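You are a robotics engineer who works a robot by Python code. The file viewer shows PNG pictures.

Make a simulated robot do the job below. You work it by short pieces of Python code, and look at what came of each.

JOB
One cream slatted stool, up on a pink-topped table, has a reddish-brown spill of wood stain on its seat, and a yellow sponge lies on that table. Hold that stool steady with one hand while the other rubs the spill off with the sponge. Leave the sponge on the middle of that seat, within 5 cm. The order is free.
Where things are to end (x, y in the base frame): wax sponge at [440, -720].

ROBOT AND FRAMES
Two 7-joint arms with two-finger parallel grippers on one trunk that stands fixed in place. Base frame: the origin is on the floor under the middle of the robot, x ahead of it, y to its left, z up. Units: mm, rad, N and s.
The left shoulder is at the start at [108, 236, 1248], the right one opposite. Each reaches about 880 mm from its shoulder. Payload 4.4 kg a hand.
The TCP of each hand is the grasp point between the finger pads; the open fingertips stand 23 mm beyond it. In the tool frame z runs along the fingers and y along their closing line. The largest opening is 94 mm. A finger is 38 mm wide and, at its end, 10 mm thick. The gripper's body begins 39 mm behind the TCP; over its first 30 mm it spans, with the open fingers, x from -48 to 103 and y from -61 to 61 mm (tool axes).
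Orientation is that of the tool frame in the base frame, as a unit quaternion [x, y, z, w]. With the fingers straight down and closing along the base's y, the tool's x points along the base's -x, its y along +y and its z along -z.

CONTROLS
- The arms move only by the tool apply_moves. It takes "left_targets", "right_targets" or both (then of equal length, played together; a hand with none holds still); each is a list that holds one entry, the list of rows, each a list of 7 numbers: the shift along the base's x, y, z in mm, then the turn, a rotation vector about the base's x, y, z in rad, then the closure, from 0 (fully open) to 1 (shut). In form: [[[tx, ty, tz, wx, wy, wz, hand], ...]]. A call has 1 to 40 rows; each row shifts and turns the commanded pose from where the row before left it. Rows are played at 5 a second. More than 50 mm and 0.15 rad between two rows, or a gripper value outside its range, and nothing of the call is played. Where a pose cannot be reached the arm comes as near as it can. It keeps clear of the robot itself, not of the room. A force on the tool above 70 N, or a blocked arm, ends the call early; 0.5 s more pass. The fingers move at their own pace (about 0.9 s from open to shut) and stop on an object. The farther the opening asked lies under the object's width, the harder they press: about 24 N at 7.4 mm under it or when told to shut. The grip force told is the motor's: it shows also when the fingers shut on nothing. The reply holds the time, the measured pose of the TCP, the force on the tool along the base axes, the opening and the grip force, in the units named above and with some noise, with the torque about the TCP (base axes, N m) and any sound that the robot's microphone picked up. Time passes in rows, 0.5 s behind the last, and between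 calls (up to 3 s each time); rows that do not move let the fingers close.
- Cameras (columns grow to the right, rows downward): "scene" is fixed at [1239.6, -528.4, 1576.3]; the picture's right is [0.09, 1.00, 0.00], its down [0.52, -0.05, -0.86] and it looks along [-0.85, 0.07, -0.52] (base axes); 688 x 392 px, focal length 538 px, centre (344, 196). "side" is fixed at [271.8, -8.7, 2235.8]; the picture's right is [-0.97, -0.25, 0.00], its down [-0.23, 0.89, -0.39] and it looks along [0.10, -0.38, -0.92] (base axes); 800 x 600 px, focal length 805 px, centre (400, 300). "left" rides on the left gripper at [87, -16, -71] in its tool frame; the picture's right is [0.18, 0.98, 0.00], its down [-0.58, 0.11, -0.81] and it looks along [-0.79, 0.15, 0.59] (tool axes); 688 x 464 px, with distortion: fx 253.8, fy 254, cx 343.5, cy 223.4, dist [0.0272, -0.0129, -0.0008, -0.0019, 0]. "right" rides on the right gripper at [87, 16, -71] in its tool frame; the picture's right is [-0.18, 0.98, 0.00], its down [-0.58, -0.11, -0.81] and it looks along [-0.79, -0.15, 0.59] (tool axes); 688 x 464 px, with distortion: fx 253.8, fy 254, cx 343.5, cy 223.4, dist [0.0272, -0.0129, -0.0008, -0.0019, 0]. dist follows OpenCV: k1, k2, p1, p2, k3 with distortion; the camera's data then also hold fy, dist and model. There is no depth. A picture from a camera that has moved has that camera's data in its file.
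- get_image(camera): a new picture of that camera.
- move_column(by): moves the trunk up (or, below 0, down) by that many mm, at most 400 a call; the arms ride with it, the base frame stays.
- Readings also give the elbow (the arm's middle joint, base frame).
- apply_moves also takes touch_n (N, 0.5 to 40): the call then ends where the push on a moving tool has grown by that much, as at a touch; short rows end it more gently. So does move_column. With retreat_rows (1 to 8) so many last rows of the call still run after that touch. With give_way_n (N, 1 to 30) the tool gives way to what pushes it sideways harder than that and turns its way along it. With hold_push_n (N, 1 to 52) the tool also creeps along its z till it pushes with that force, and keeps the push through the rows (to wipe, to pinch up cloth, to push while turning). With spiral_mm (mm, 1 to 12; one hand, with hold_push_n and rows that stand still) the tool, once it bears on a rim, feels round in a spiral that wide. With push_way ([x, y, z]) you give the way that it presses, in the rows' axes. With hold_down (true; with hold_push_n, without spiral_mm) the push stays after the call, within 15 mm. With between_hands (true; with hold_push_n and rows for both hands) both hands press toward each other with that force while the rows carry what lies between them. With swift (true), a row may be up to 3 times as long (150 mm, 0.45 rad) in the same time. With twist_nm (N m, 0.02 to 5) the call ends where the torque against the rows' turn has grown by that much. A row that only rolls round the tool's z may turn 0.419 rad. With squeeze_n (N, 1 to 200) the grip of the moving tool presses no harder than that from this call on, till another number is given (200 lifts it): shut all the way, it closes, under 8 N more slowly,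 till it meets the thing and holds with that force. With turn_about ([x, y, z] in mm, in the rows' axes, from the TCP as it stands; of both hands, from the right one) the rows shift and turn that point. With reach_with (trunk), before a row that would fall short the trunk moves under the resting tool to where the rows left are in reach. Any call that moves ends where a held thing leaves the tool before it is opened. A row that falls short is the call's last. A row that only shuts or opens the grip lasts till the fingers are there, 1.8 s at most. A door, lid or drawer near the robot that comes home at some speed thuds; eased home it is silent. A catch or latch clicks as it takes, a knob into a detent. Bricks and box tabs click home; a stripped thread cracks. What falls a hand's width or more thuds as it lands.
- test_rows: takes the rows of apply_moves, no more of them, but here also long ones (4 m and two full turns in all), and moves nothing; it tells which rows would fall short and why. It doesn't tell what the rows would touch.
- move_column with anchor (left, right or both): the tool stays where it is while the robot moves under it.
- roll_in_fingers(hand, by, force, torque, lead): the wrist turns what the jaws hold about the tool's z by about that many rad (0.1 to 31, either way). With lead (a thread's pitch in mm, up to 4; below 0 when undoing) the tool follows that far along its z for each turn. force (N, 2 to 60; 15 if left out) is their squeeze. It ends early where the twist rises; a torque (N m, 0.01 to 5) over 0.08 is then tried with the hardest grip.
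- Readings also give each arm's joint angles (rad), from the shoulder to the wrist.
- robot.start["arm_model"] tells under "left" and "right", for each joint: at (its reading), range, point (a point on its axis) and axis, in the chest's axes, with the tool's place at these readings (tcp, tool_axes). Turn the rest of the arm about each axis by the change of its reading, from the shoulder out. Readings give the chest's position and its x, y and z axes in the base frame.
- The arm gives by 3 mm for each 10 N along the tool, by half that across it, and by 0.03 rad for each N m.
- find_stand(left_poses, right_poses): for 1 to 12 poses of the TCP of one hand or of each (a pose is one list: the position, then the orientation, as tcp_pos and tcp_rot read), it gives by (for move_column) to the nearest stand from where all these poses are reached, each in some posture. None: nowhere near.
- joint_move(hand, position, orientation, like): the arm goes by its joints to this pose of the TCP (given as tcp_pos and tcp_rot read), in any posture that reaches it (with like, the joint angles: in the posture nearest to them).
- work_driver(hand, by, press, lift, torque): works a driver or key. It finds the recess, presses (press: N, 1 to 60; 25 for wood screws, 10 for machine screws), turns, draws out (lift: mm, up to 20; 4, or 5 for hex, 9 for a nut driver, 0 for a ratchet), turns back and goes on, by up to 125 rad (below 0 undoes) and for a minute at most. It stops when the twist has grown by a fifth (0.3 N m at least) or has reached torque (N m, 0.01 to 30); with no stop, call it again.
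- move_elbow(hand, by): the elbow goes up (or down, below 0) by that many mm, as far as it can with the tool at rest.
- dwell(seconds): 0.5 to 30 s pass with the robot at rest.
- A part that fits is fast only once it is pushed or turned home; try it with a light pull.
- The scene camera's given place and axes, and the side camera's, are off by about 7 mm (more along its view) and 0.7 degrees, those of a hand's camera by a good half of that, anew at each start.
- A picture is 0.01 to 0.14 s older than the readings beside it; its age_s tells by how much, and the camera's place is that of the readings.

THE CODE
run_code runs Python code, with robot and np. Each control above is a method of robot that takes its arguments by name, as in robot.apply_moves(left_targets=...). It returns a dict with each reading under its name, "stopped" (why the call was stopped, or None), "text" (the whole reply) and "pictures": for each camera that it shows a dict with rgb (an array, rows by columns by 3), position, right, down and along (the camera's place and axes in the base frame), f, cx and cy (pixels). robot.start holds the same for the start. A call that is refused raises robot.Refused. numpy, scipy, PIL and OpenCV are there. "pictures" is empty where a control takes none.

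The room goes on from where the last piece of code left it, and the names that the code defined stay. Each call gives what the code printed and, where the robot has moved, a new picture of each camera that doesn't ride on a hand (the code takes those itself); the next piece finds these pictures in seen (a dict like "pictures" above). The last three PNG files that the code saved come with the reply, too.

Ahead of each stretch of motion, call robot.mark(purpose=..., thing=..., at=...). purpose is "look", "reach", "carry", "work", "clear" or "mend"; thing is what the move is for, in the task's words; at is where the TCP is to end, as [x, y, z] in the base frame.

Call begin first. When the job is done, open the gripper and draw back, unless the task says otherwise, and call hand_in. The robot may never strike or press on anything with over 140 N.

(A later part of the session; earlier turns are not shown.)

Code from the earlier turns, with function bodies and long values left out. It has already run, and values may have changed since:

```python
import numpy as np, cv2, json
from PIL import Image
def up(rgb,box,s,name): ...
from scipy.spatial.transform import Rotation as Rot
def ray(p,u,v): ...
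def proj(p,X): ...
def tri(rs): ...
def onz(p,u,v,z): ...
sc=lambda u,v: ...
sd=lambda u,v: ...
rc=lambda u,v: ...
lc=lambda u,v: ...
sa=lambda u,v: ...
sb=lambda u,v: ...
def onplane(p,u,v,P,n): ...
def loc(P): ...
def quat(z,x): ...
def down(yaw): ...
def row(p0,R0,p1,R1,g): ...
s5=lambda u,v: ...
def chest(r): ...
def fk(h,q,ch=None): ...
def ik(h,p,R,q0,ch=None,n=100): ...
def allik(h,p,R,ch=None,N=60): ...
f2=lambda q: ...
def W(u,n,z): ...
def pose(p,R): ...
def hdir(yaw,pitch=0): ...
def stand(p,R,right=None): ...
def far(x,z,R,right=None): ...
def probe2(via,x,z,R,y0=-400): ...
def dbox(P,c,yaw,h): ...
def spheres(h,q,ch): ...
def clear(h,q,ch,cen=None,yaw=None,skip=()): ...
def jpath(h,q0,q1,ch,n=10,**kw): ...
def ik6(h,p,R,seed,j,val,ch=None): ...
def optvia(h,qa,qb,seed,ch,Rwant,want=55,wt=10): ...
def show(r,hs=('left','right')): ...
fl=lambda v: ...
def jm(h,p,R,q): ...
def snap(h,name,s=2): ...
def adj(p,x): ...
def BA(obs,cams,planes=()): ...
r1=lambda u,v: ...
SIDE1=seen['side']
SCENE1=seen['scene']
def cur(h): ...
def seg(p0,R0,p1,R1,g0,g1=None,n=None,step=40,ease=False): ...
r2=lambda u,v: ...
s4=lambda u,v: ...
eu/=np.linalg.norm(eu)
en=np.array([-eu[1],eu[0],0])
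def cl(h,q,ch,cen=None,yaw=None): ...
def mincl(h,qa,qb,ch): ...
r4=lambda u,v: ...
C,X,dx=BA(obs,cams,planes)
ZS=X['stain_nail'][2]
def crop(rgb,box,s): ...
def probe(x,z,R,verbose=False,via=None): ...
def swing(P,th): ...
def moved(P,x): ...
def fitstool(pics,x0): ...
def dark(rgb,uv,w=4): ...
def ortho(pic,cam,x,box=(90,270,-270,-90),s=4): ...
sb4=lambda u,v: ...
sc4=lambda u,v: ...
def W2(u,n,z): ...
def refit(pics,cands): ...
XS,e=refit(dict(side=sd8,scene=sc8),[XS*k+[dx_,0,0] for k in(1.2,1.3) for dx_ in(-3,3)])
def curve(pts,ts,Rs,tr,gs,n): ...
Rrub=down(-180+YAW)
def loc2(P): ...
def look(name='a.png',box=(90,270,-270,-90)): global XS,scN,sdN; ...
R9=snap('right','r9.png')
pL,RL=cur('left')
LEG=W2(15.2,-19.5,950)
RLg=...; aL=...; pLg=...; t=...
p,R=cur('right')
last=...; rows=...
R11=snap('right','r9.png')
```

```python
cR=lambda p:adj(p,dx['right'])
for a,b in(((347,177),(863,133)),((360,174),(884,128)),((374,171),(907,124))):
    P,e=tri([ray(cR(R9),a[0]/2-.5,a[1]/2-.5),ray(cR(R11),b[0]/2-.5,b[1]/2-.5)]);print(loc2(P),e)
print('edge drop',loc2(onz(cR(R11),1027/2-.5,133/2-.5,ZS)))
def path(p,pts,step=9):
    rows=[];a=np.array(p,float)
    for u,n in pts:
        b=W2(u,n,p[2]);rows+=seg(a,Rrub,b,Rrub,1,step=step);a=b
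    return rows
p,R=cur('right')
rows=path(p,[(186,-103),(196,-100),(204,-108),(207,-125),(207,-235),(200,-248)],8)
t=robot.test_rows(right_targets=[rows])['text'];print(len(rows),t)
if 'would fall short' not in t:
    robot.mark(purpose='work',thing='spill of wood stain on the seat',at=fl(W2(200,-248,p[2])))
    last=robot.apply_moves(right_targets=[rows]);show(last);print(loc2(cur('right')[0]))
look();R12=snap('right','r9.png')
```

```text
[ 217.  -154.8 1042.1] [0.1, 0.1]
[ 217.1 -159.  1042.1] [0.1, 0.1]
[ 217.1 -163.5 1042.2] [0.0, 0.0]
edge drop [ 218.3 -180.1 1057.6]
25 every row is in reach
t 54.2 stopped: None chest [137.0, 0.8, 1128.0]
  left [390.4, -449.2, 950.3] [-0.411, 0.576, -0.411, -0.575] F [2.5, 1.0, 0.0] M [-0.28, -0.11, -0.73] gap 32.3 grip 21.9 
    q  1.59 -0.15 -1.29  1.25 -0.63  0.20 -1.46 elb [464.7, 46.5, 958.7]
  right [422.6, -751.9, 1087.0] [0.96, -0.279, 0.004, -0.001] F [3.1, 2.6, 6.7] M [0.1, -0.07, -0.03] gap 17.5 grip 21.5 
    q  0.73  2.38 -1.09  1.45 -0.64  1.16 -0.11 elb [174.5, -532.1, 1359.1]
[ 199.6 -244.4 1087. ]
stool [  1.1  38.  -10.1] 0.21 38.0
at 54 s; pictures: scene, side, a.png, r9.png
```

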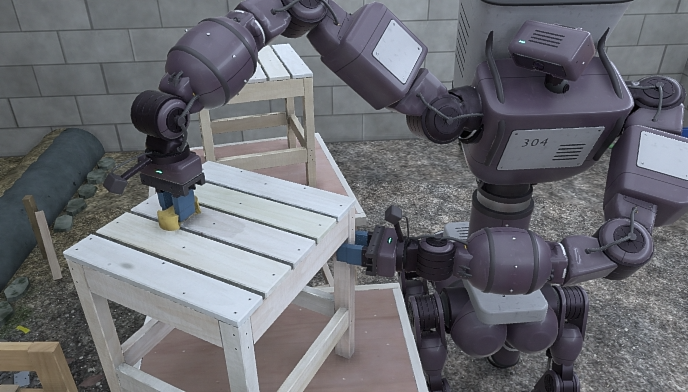

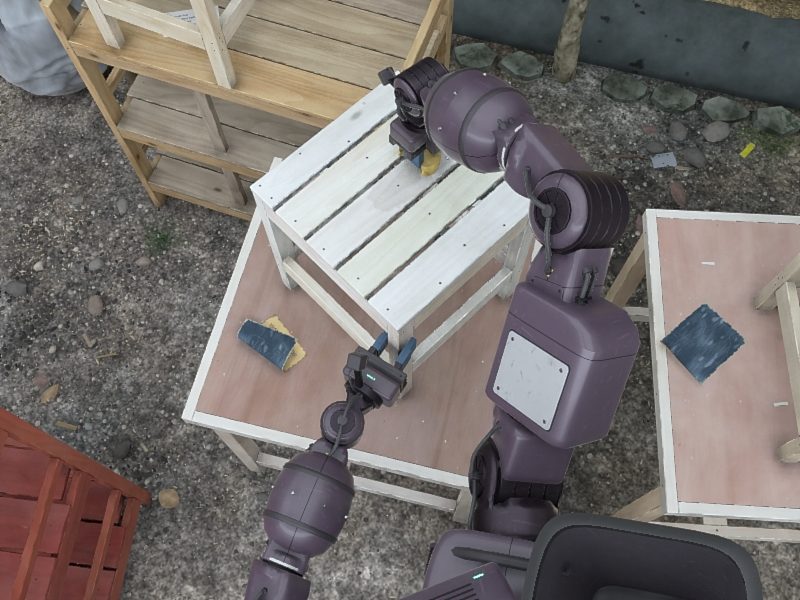

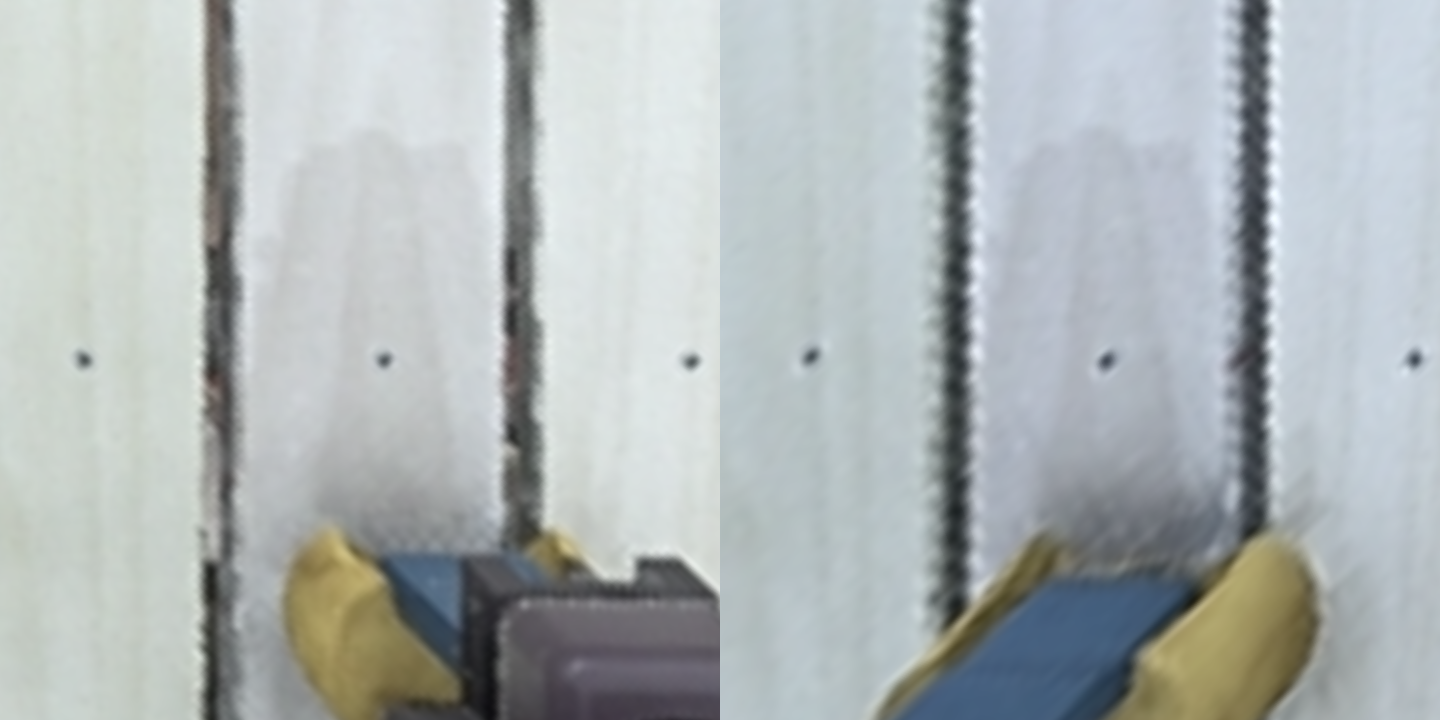

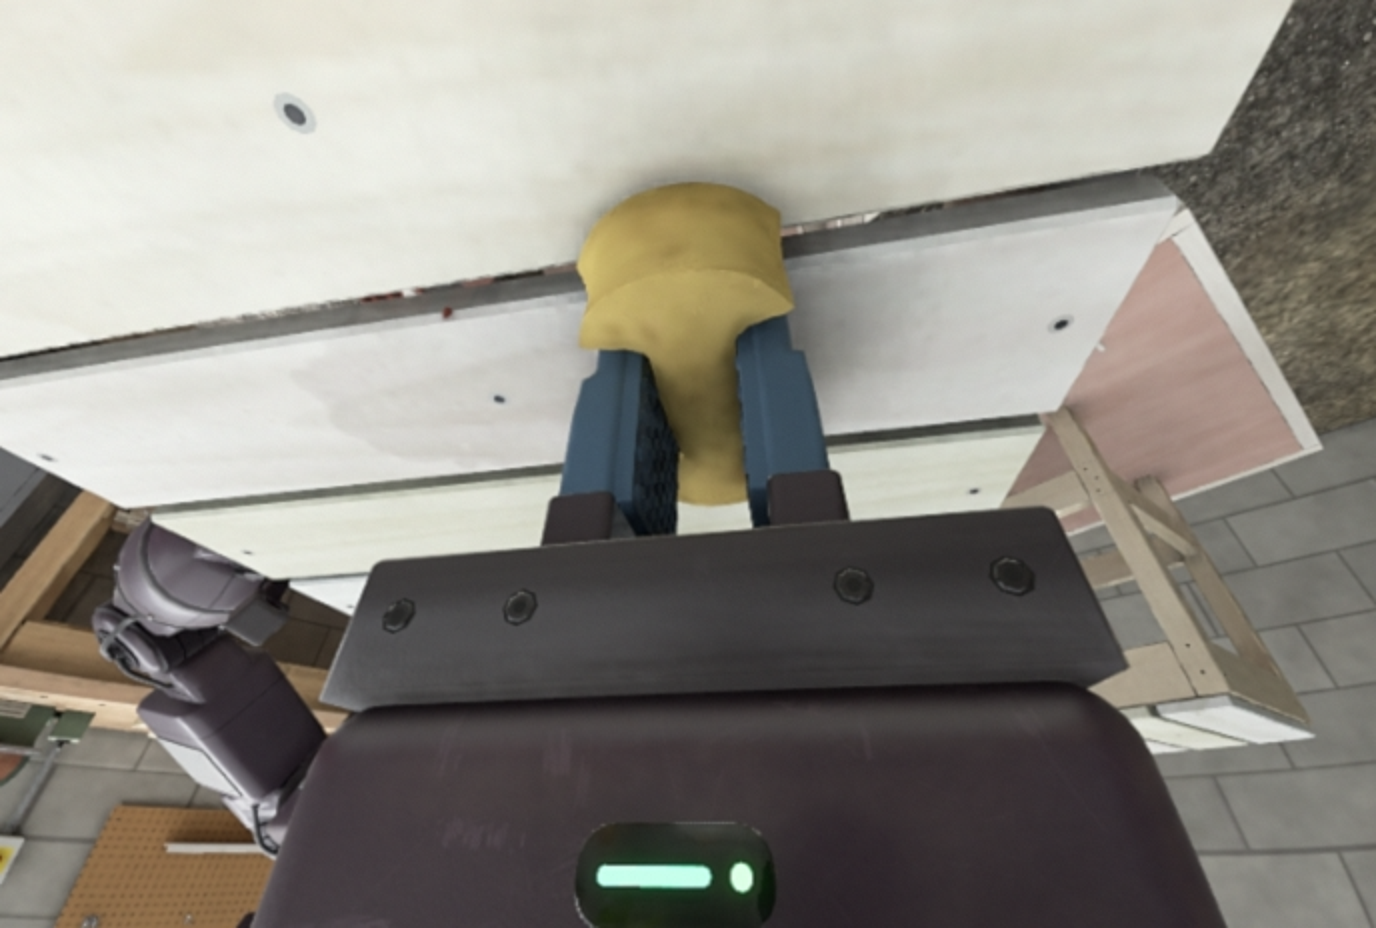

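```python
def film(pic,cam,ref,x):
    box=(80,290,-280,-70);a=ortho(pic,C[cam],x,box,1).astype(float);b=ortho(ref,C[cam],[0,.3,0],box,1).astype(float)
    def m(im,u0,u1,n0,n1): return im[-70-n1:-70-n0,u0-80:u1-80].reshape(-1,3).mean(0)
    f=m(a,168,200,-148,-133)/m(b,168,200,-148,-133);c=m(a,168,200,-118,-103)/m(b,168,200,-118,-103)
    return np.round(100*f/c,1),np.round(100*m(a,160,205,-175,-150)/m(a,160,205,-118,-100),1)
print('film after 2',film(sdN,'side',SIDE1,XS),film(scN,'scene',SCENE1,XS))
p,R=cur('right')
rows1=path(p,[(180,-248),(163,-243),(156,-228),(156,-135),(165,-120),(185,-116)],10)
rows2=path(W2(185,-116,p[2]),[(205,-120),(216,-135),(216,-228),(205,-245),(190,-250)],9)
for k in range(3): rows1[k][2]-=0.7
t=robot.test_rows(right_targets=[rows1])['text'];print(len(rows1),len(rows2),t)
if 'would fall short' not in t:
    robot.mark(purpose='work',thing='spill of wood stain on the seat',at=fl(W2(190,-250,p[2]-2)))
    last=robot.apply_moves(right_targets=[rows1]);show(last);print(loc2(cur('right')[0]))
    R13=robot.get_image(camera='right')['pictures']['right']
    if not last['stopped'] and last['right_wrist_force'][2]<20:
        last=robot.apply_moves(right_targets=[rows2]);show(last);print(loc2(cur('right')[0]))
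    Image.fromarray(R13['rgb']).resize((1376,928),Image.BICUBIC).save('r13.png')
look();R14=snap('right','r9.png')
print('film after 4',film(sdN,'side',SIDE1,XS),film(scN,'scene',SCENE1,XS))
```

```text
film after 2 (array([95.8, 95.2, 95.3]), array([92.7, 91.9, 91.4])) (array([94.6, 94.3, 94.3]), array([91.8, 91.2, 90.8]))
22 22 every row is in reach
t 59.0 stopped: None chest [136.3, 0.8, 1128.2]
  left [390.8, -448.9, 950.3] [-0.412, 0.575, -0.412, -0.574] F [3.0, 0.3, -0.1] M [0.18, -0.08, -0.72] gap 32.3 grip 22.5 
    q  1.59 -0.15 -1.29  1.25 -0.63  0.20 -1.46 elb [459.7, 50.8, 959.9]
  right [475.0, -635.9, 1084.4] [0.96, -0.279, 0.0, 0.002] F [-5.2, 1.3, 8.4] M [0.04, 0.11, -0.02] gap 18.0 grip 21.9 
    q  0.83  2.38 -0.90  1.74 -0.85  1.17  0.31 elb [166.8, -530.6, 1362.5]
[ 182.5 -118.  1084.4]
t 63.8 stopped: None chest [137.0, 0.8, 1128.1]
  left [390.6, -448.5, 950.0] [0.412, -0.575, 0.411, 0.575] F [0.4, -1.4, 0.6] M [-0.09, 0.17, -0.53] gap 32.2 grip 21.7 
    q  1.59 -0.15 -1.29  1.25 -0.63  0.20 -1.46 elb [462.5, 49.9, 957.9]
  right [410.8, -752.7, 1084.1] [0.961, -0.278, 0.006, 0.001] F [4.6, -0.9, 9.3] M [-0.01, -0.15, -0.05] gap 18.0 grip 20.7 
    q  0.88  2.37 -1.18  1.48 -0.73  1.18 -0.07 elb [155.4, -538.4, 1351.2]
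[ 190.5 -251.  1084.1]
stool [  0.8  38.  -10.1] 0.22 38.0
film after 4 (array([98.3, 98.4, 98.4]), array([95.5, 95.3, 94.8])) (array([97.5, 97.4, 97.4]), array([94.5, 94.2, 93.7]))
at 64 s; pictures: scene, side, r13.png, a.png, r9.png
```

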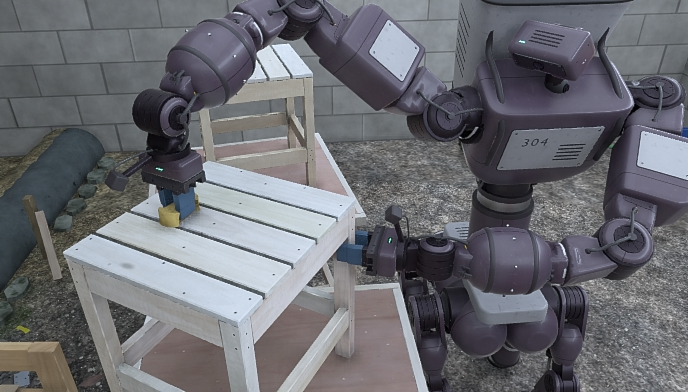

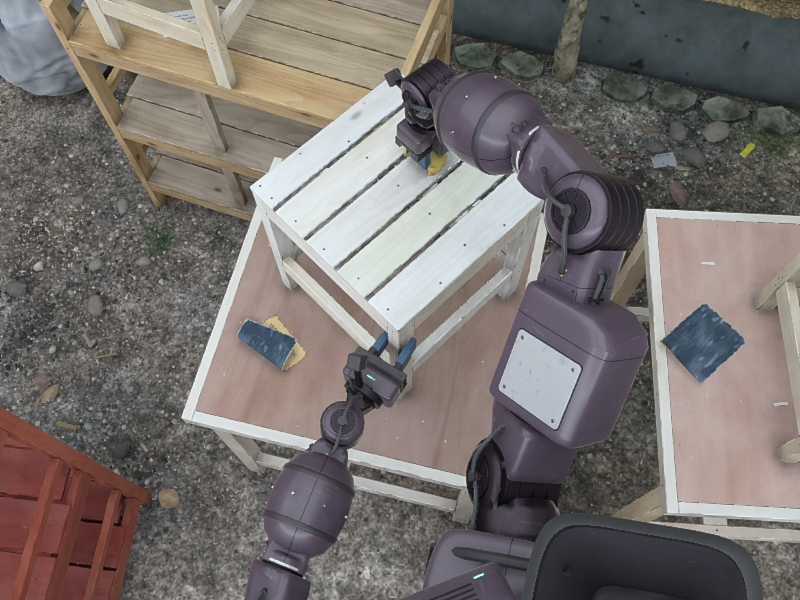

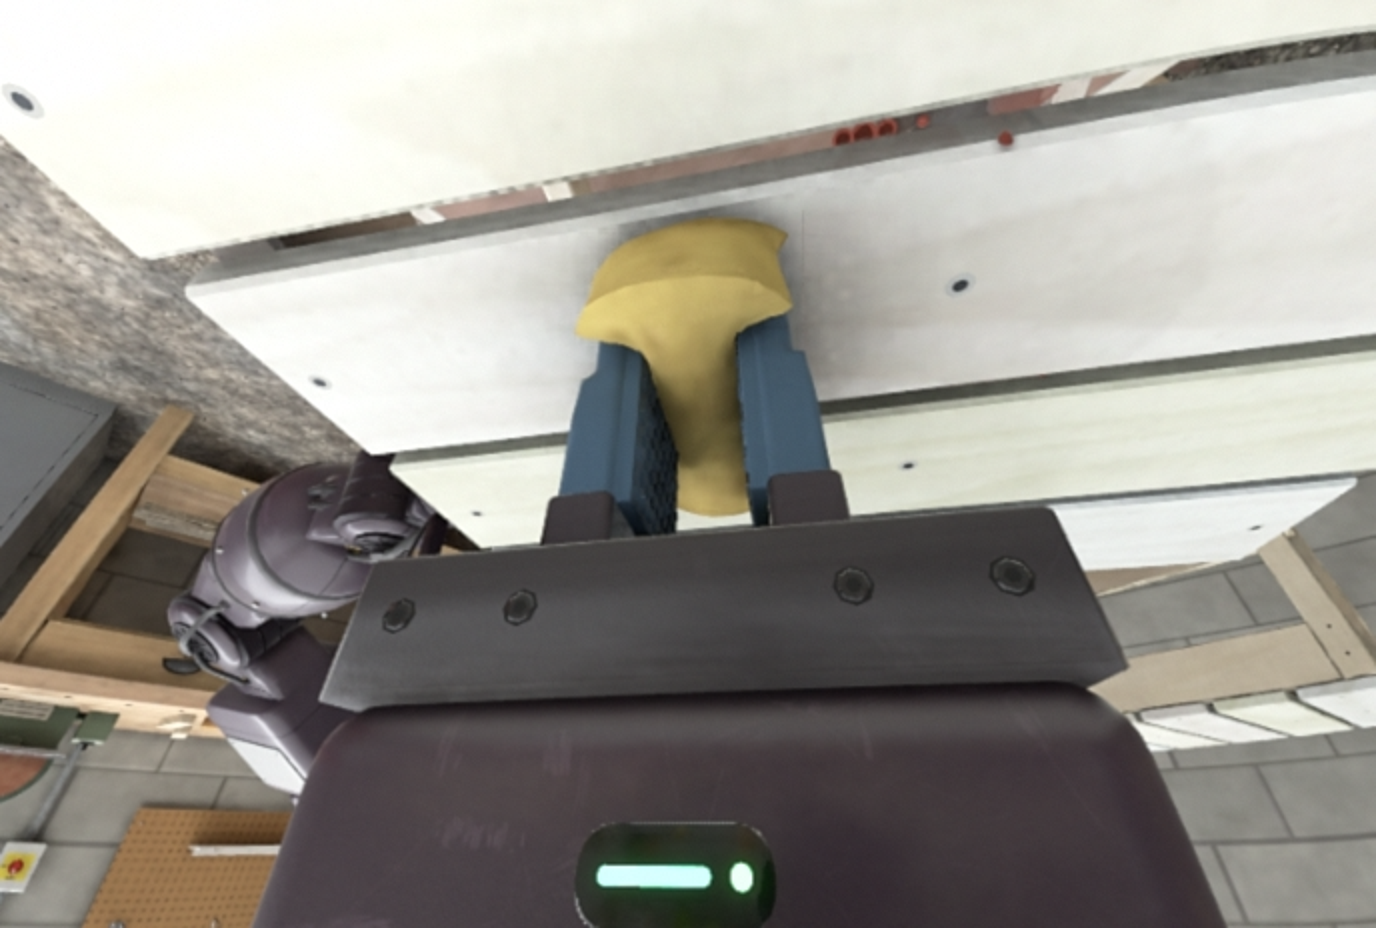

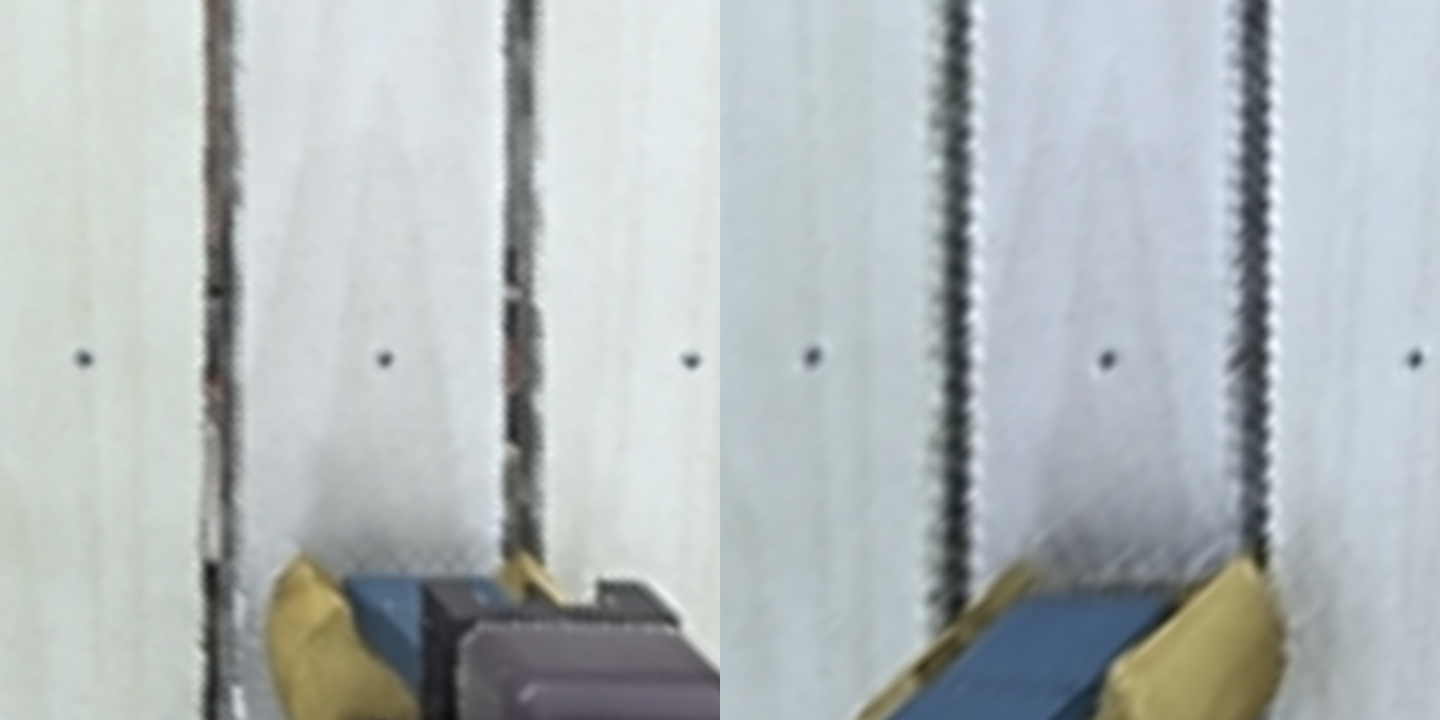

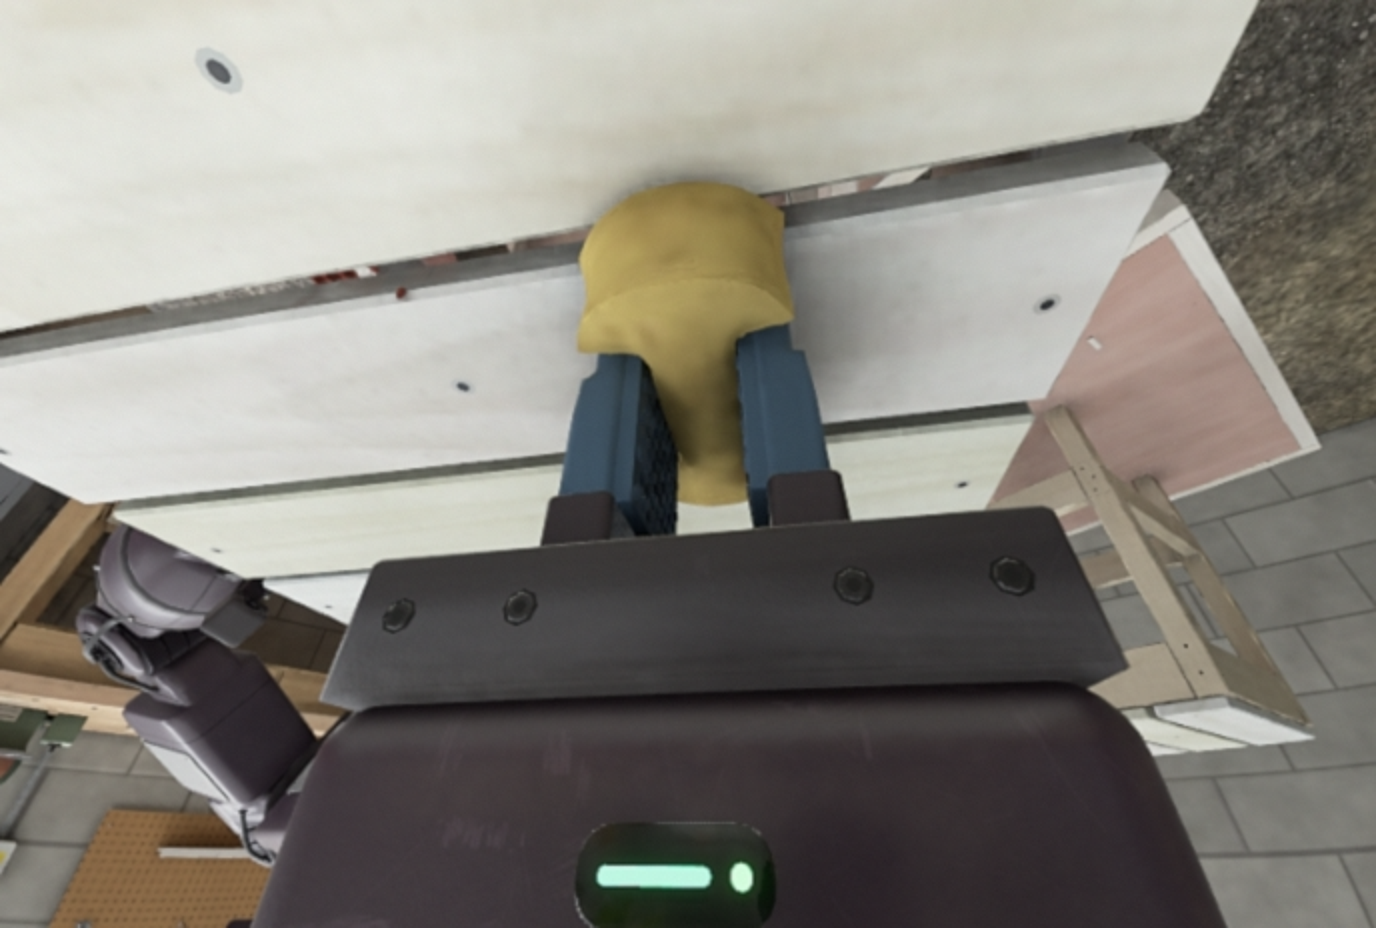

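```python
P,e=tri([ray(cR(R13),1006/2-.5,140/2-.5),ray(cR(R14),401/2-.5,294/2-.5),ray(cR(R12),447/2-.5,313/2-.5)]);print('edge drop',loc2(P),e)
P,e=tri([ray(cR(R13),960/2-.5,285/2-.5),ray(cR(R14),463/2-.5,386/2-.5),ray(cR(R12),499/2-.5,399/2-.5)]);print('nail',loc2(P),e)
def avg(c,n=4):
    ps=[robot.get_image(camera=c)['pictures'][c] for _ in range(n)];q=dict(ps[-1]);q['rgb']=np.mean([p['rgb'] for p in ps],0).round().astype(np.uint8);return q
sA,cA,rA,lA=avg('side'),avg('scene'),avg('right'),avg('left')
bx=(125,240,-250,-105)
Image.fromarray(np.hstack([ortho(SIDE1,C['side'],[0,0,0],bx),ortho(sA,C['side'],XS,bx),ortho(rA,cR(rA),XS,bx)])).save('a.png')
up(lA['rgb'],(100,120,320,260),6,'b.png')
up(R13['rgb'],(390,30,688,230),5,'c.png')
```

```text
edge drop [ 217.  -183.2 1054.9] [0.8, 0.9, 0.7]
nail [ 186.3 -181.8 1056.1] [0.7, 0.8, 0.8]
at 64 s; pictures: a.png, b.png, c.png
```

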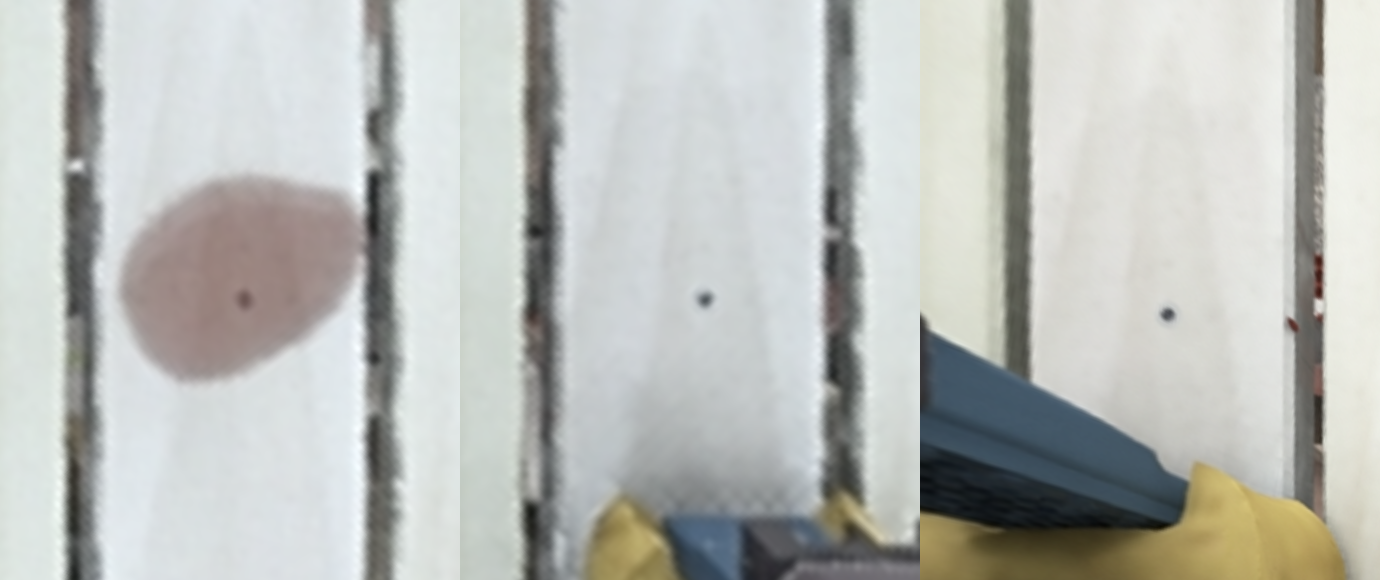

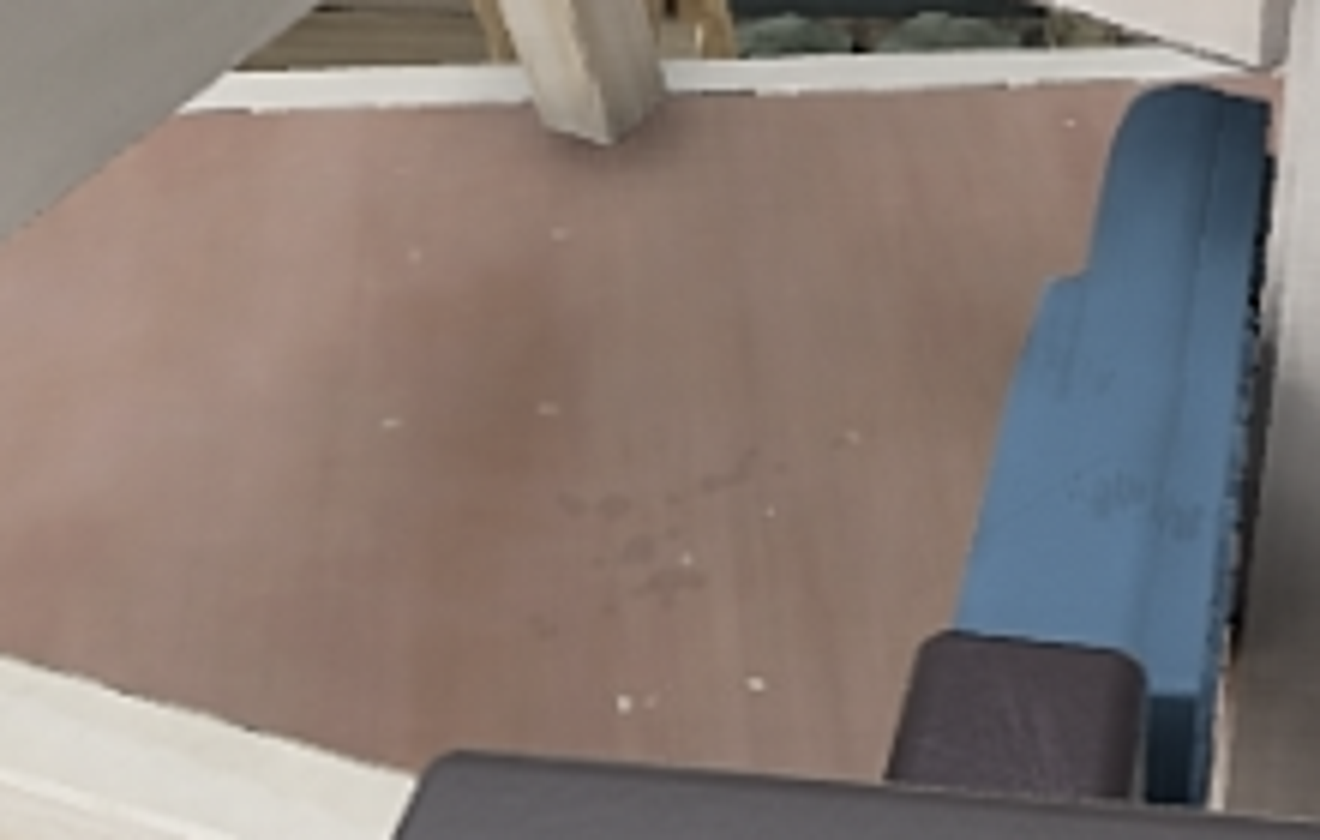

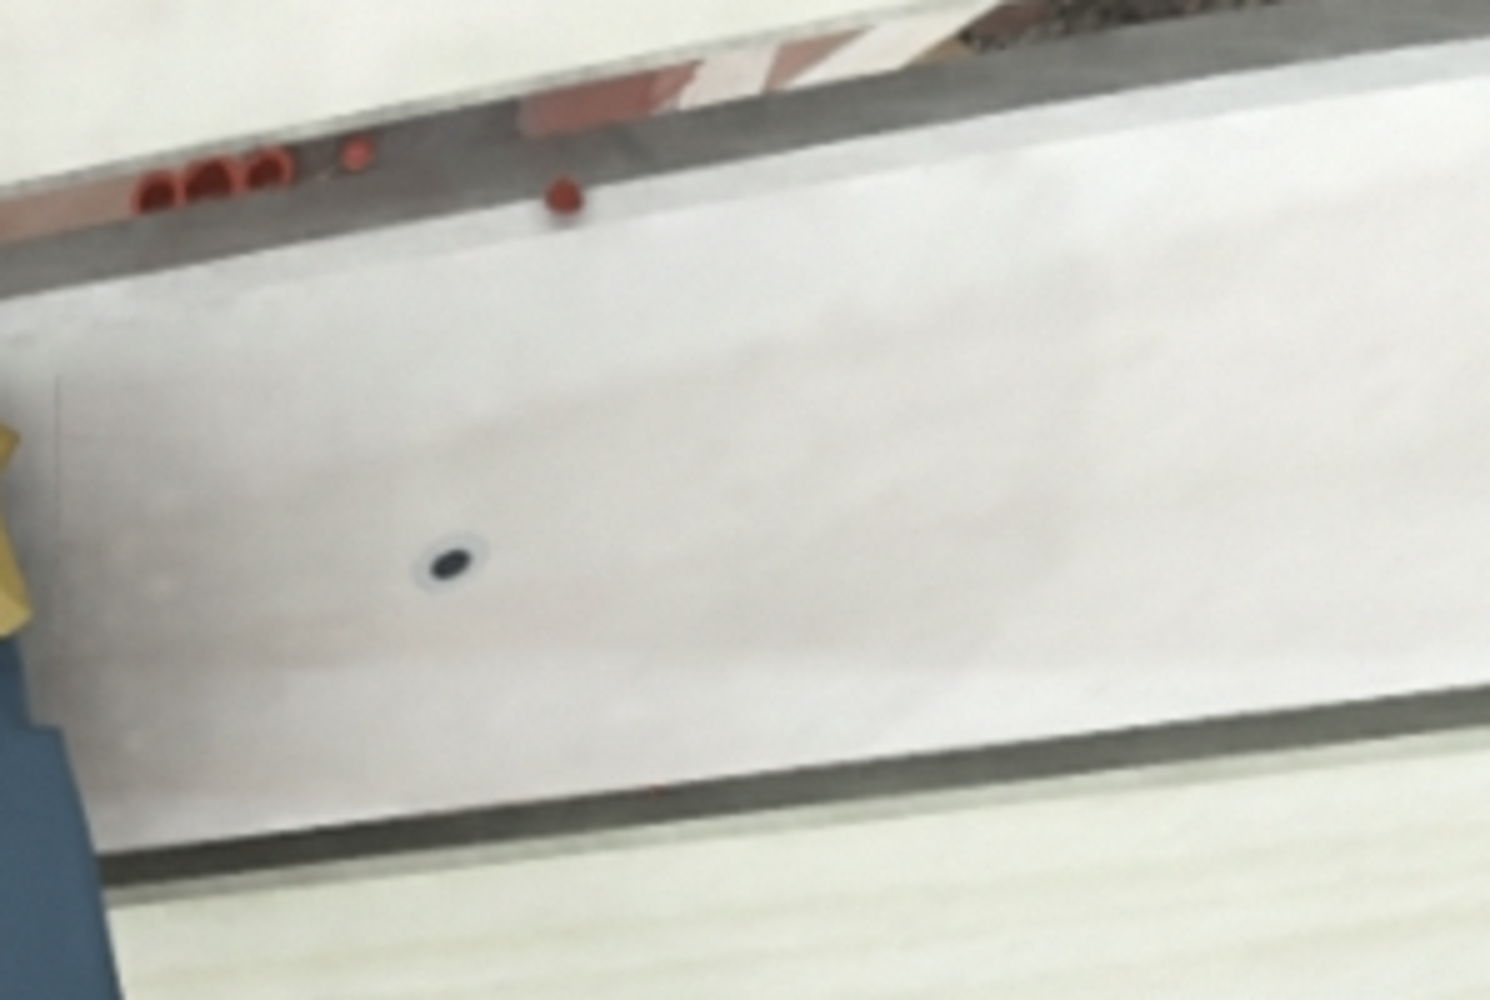

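```python
print('other drop',loc2(onz(cR(R13),390+657/5-.5,30+789/5-.5,ZS-1)))
p,R=cur('right')
eu2=Rot.from_euler('z',XS[2],degrees=True).apply(eu);en2=Rot.from_euler('z',XS[2],degrees=True).apply(en)
rows1=path(p,[(188,-122),(181,-114),(173,-122),(173,-236)],12)
pe=W2(173,-236,p[2]-2.5)   # commanded height lies about 2.5 mm under the measured one while pressing
Rt_=Rot.from_rotvec(-np.radians(25)*en2)*Rrub
print('tool x',Rt_.apply([1,0,0]),'-x end',loc2(W2(150,-203,1096)+Rt_.apply([-35,0,35])))
a=W2(148,-205,1095);b=W2(180,-203,1095);c=W2(215,-182,1095);d=W2(246,-182,1095)
rows2=curve([pe,W2(163,-225,1099),W2(150,-209,1103),a],[0,.4,.75,1],[Rrub,Rt_,Rt_],[0,.9,1],(1,1),7)+seg(a,Rt_,b,Rt_,1,n=7)+seg(b,Rt_,c,Rt_,1,n=4)+seg(c,Rt_,d,Rt_,1,n=7)
t=robot.test_rows(right_targets=[rows1])['text'];print(len(rows1),t)
if 'would fall short' not in t:
    robot.mark(purpose='work',thing='spill of wood stain on the seat',at=fl(d))
    last=robot.apply_moves(right_targets=[rows1]);show(last);print(loc2(cur('right')[0]))
    t=robot.test_rows(right_targets=[rows2])['text'];print(len(rows2),t)
    if 'would fall short' not in t and not last['stopped'] and Rt_.apply([1,0,0])[2]>0.3:
        last=robot.apply_moves(right_targets=[rows2]);show(last);print(loc2(cur('right')[0]))
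look();R15=snap('right','r9.png')
```

```text
other drop [ 151.9 -210.8 1056.6]
tool x [ 0.8 -0.5  0.4] -x end [ 133.1 -202.9 1049.5]
23 every row is in reach
t 68.7 stopped: None chest [137.4, 2.2, 1128.2]
  left [390.4, -448.3, 950.1] [-0.412, 0.575, -0.412, -0.574] F [-0.5, -1.3, 0.2] M [0.36, 0.06, -0.54] gap 31.8 grip 21.6 
    q  1.59 -0.15 -1.29  1.25 -0.63  0.20 -1.46 elb [460.2, 52.0, 958.1]
  right [404.1, -729.9, 1085.2] [0.961, -0.278, 0.004, -0.001] F [2.2, 4.5, 8.1] M [0.12, -0.12, 0.0] gap 18.0 grip 21.8 
    q  0.90  2.42 -1.19  1.58 -0.73  1.15 -0.04 elb [145.5, -526.2, 1363.0]
[ 172.8 -235.1 1085.2]
25 every row is in reach
t 74.2 stopped: None chest [137.4, 1.8, 1128.2]
  left [390.6, -448.0, 950.1] [-0.413, 0.574, -0.413, -0.574] F [0.5, 0.1, -0.2] M [0.03, 0.15, -0.68] gap 32.2 grip 21.3 
    q  1.59 -0.15 -1.29  1.26 -0.63  0.20 -1.46 elb [460.1, 48.2, 957.6]
  right [491.2, -726.8, 1095.9] [0.941, -0.272, 0.194, 0.053] F [-1.1, 0.1, 1.0] M [0.02, 0.02, -0.01] gap 17.7 grip 19.8 
    q  1.69  2.29 -1.46  1.66 -1.33  1.08  0.35 elb [112.3, -580.0, 1269.4]
[ 244.9 -186.1 1095.9]
stool [  0.9  38.  -10. ] 0.22 38.0
at 74 s; pictures: scene, side, a.png, r9.png
```

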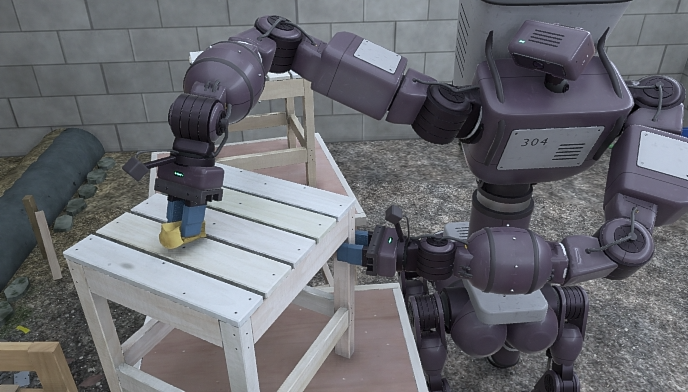

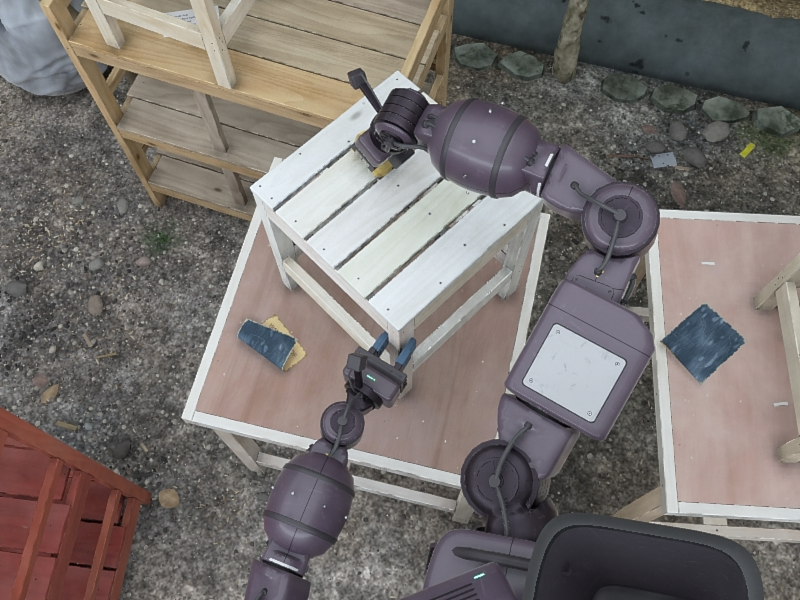

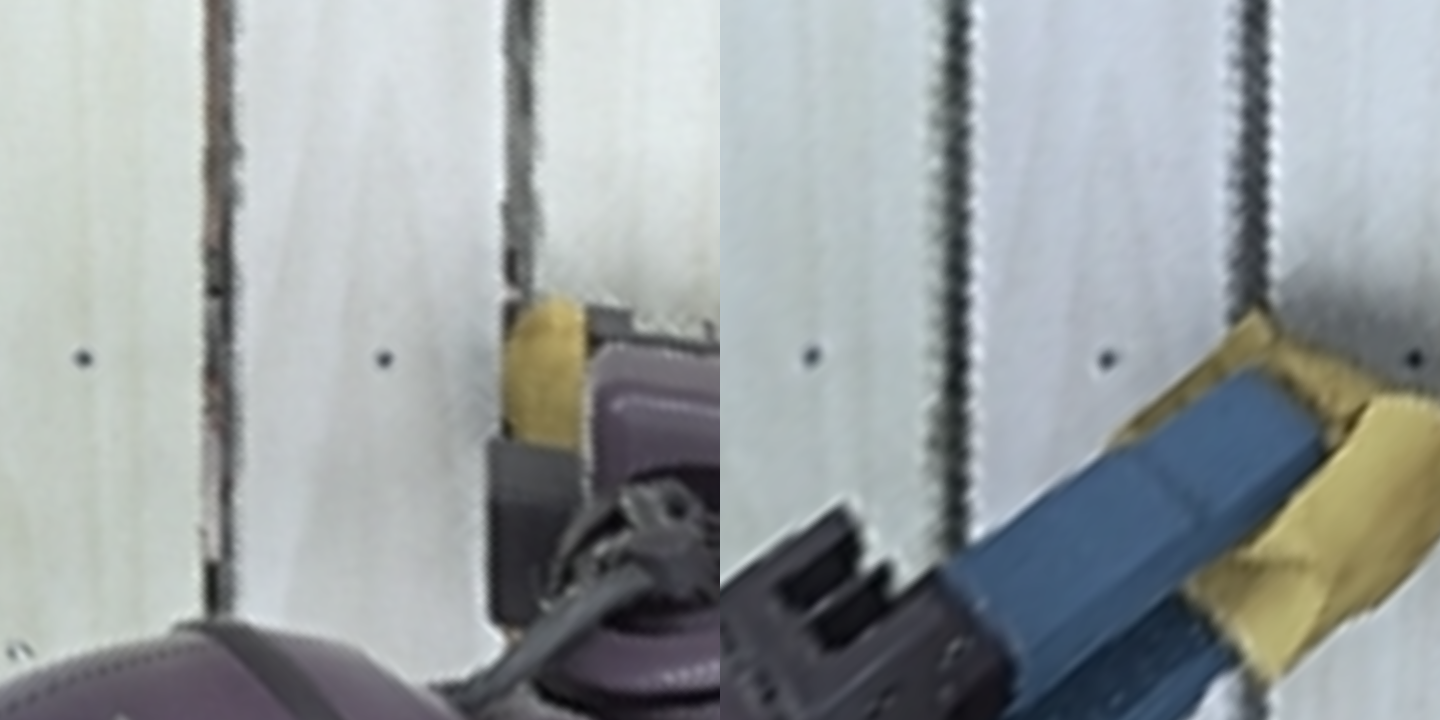

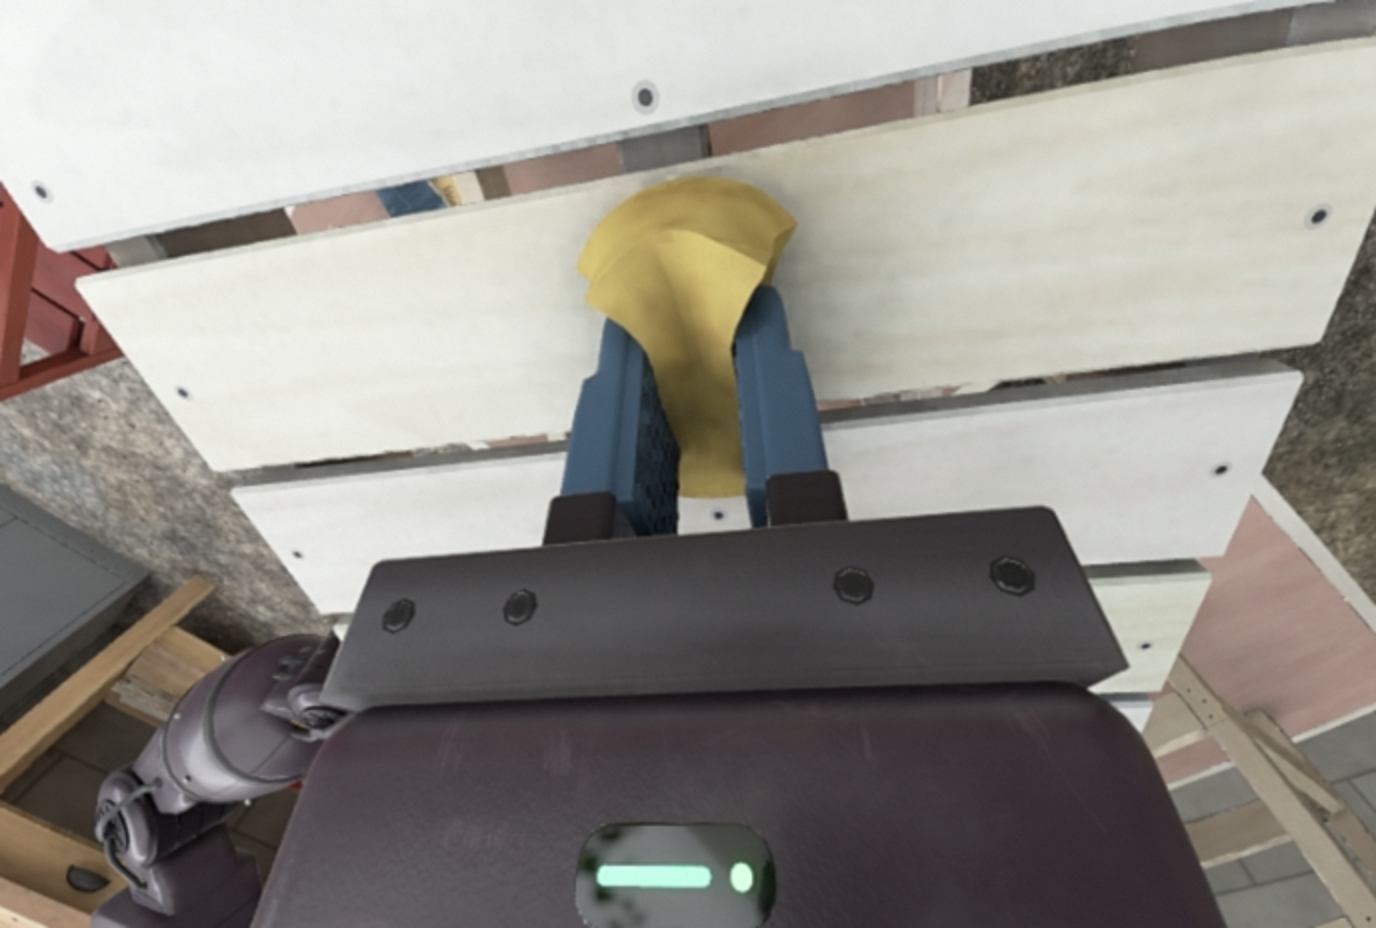

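```python
p,R=cur('right')
pF=np.array([440.5,-699,1090.]);print(loc2(pF))
rows=curve([p,W2(228,-187,1112),pF+[0,0,24]],[0,.4,1],[R,Rrub],[0,1],(1,1),7)
t=robot.test_rows(right_targets=[rows])['text'];print(t)
if 'would fall short' not in t:
    robot.mark(purpose='carry',thing='yellow sponge',at=fl(pF))
    last=robot.apply_moves(right_targets=[rows]);show(last);print(loc2(cur('right')[0]))
look();R16=snap('right','r9.png')
```

```text
[ 187.  -189.6 1090. ]
every row is in reach
t 76.1 stopped: None chest [137.2, 1.7, 1128.4]
  left [390.4, -448.1, 950.1] [-0.412, 0.574, -0.413, -0.574] F [0.8, 4.0, 0.0] M [0.43, 0.0, -0.65] gap 32.2 grip 21.9 
    q  1.58 -0.15 -1.29  1.26 -0.63  0.20 -1.47 elb [459.0, 51.0, 958.0]
  right [442.0, -698.8, 1113.4] [0.961, -0.278, 0.001, 0.006] F [-0.9, -0.6, -0.9] M [-0.02, 0.02, -0.05] gap 17.4 grip 19.7 
    q  1.66  2.28 -1.37  1.61 -1.19  1.54  0.30 elb [115.6, -579.8, 1275.3]
[ 188.2 -188.7 1113.4]
stool [  0.7  37.9 -10. ] 0.22 37.9
at 76 s; pictures: scene, side, a.png, r9.png
```

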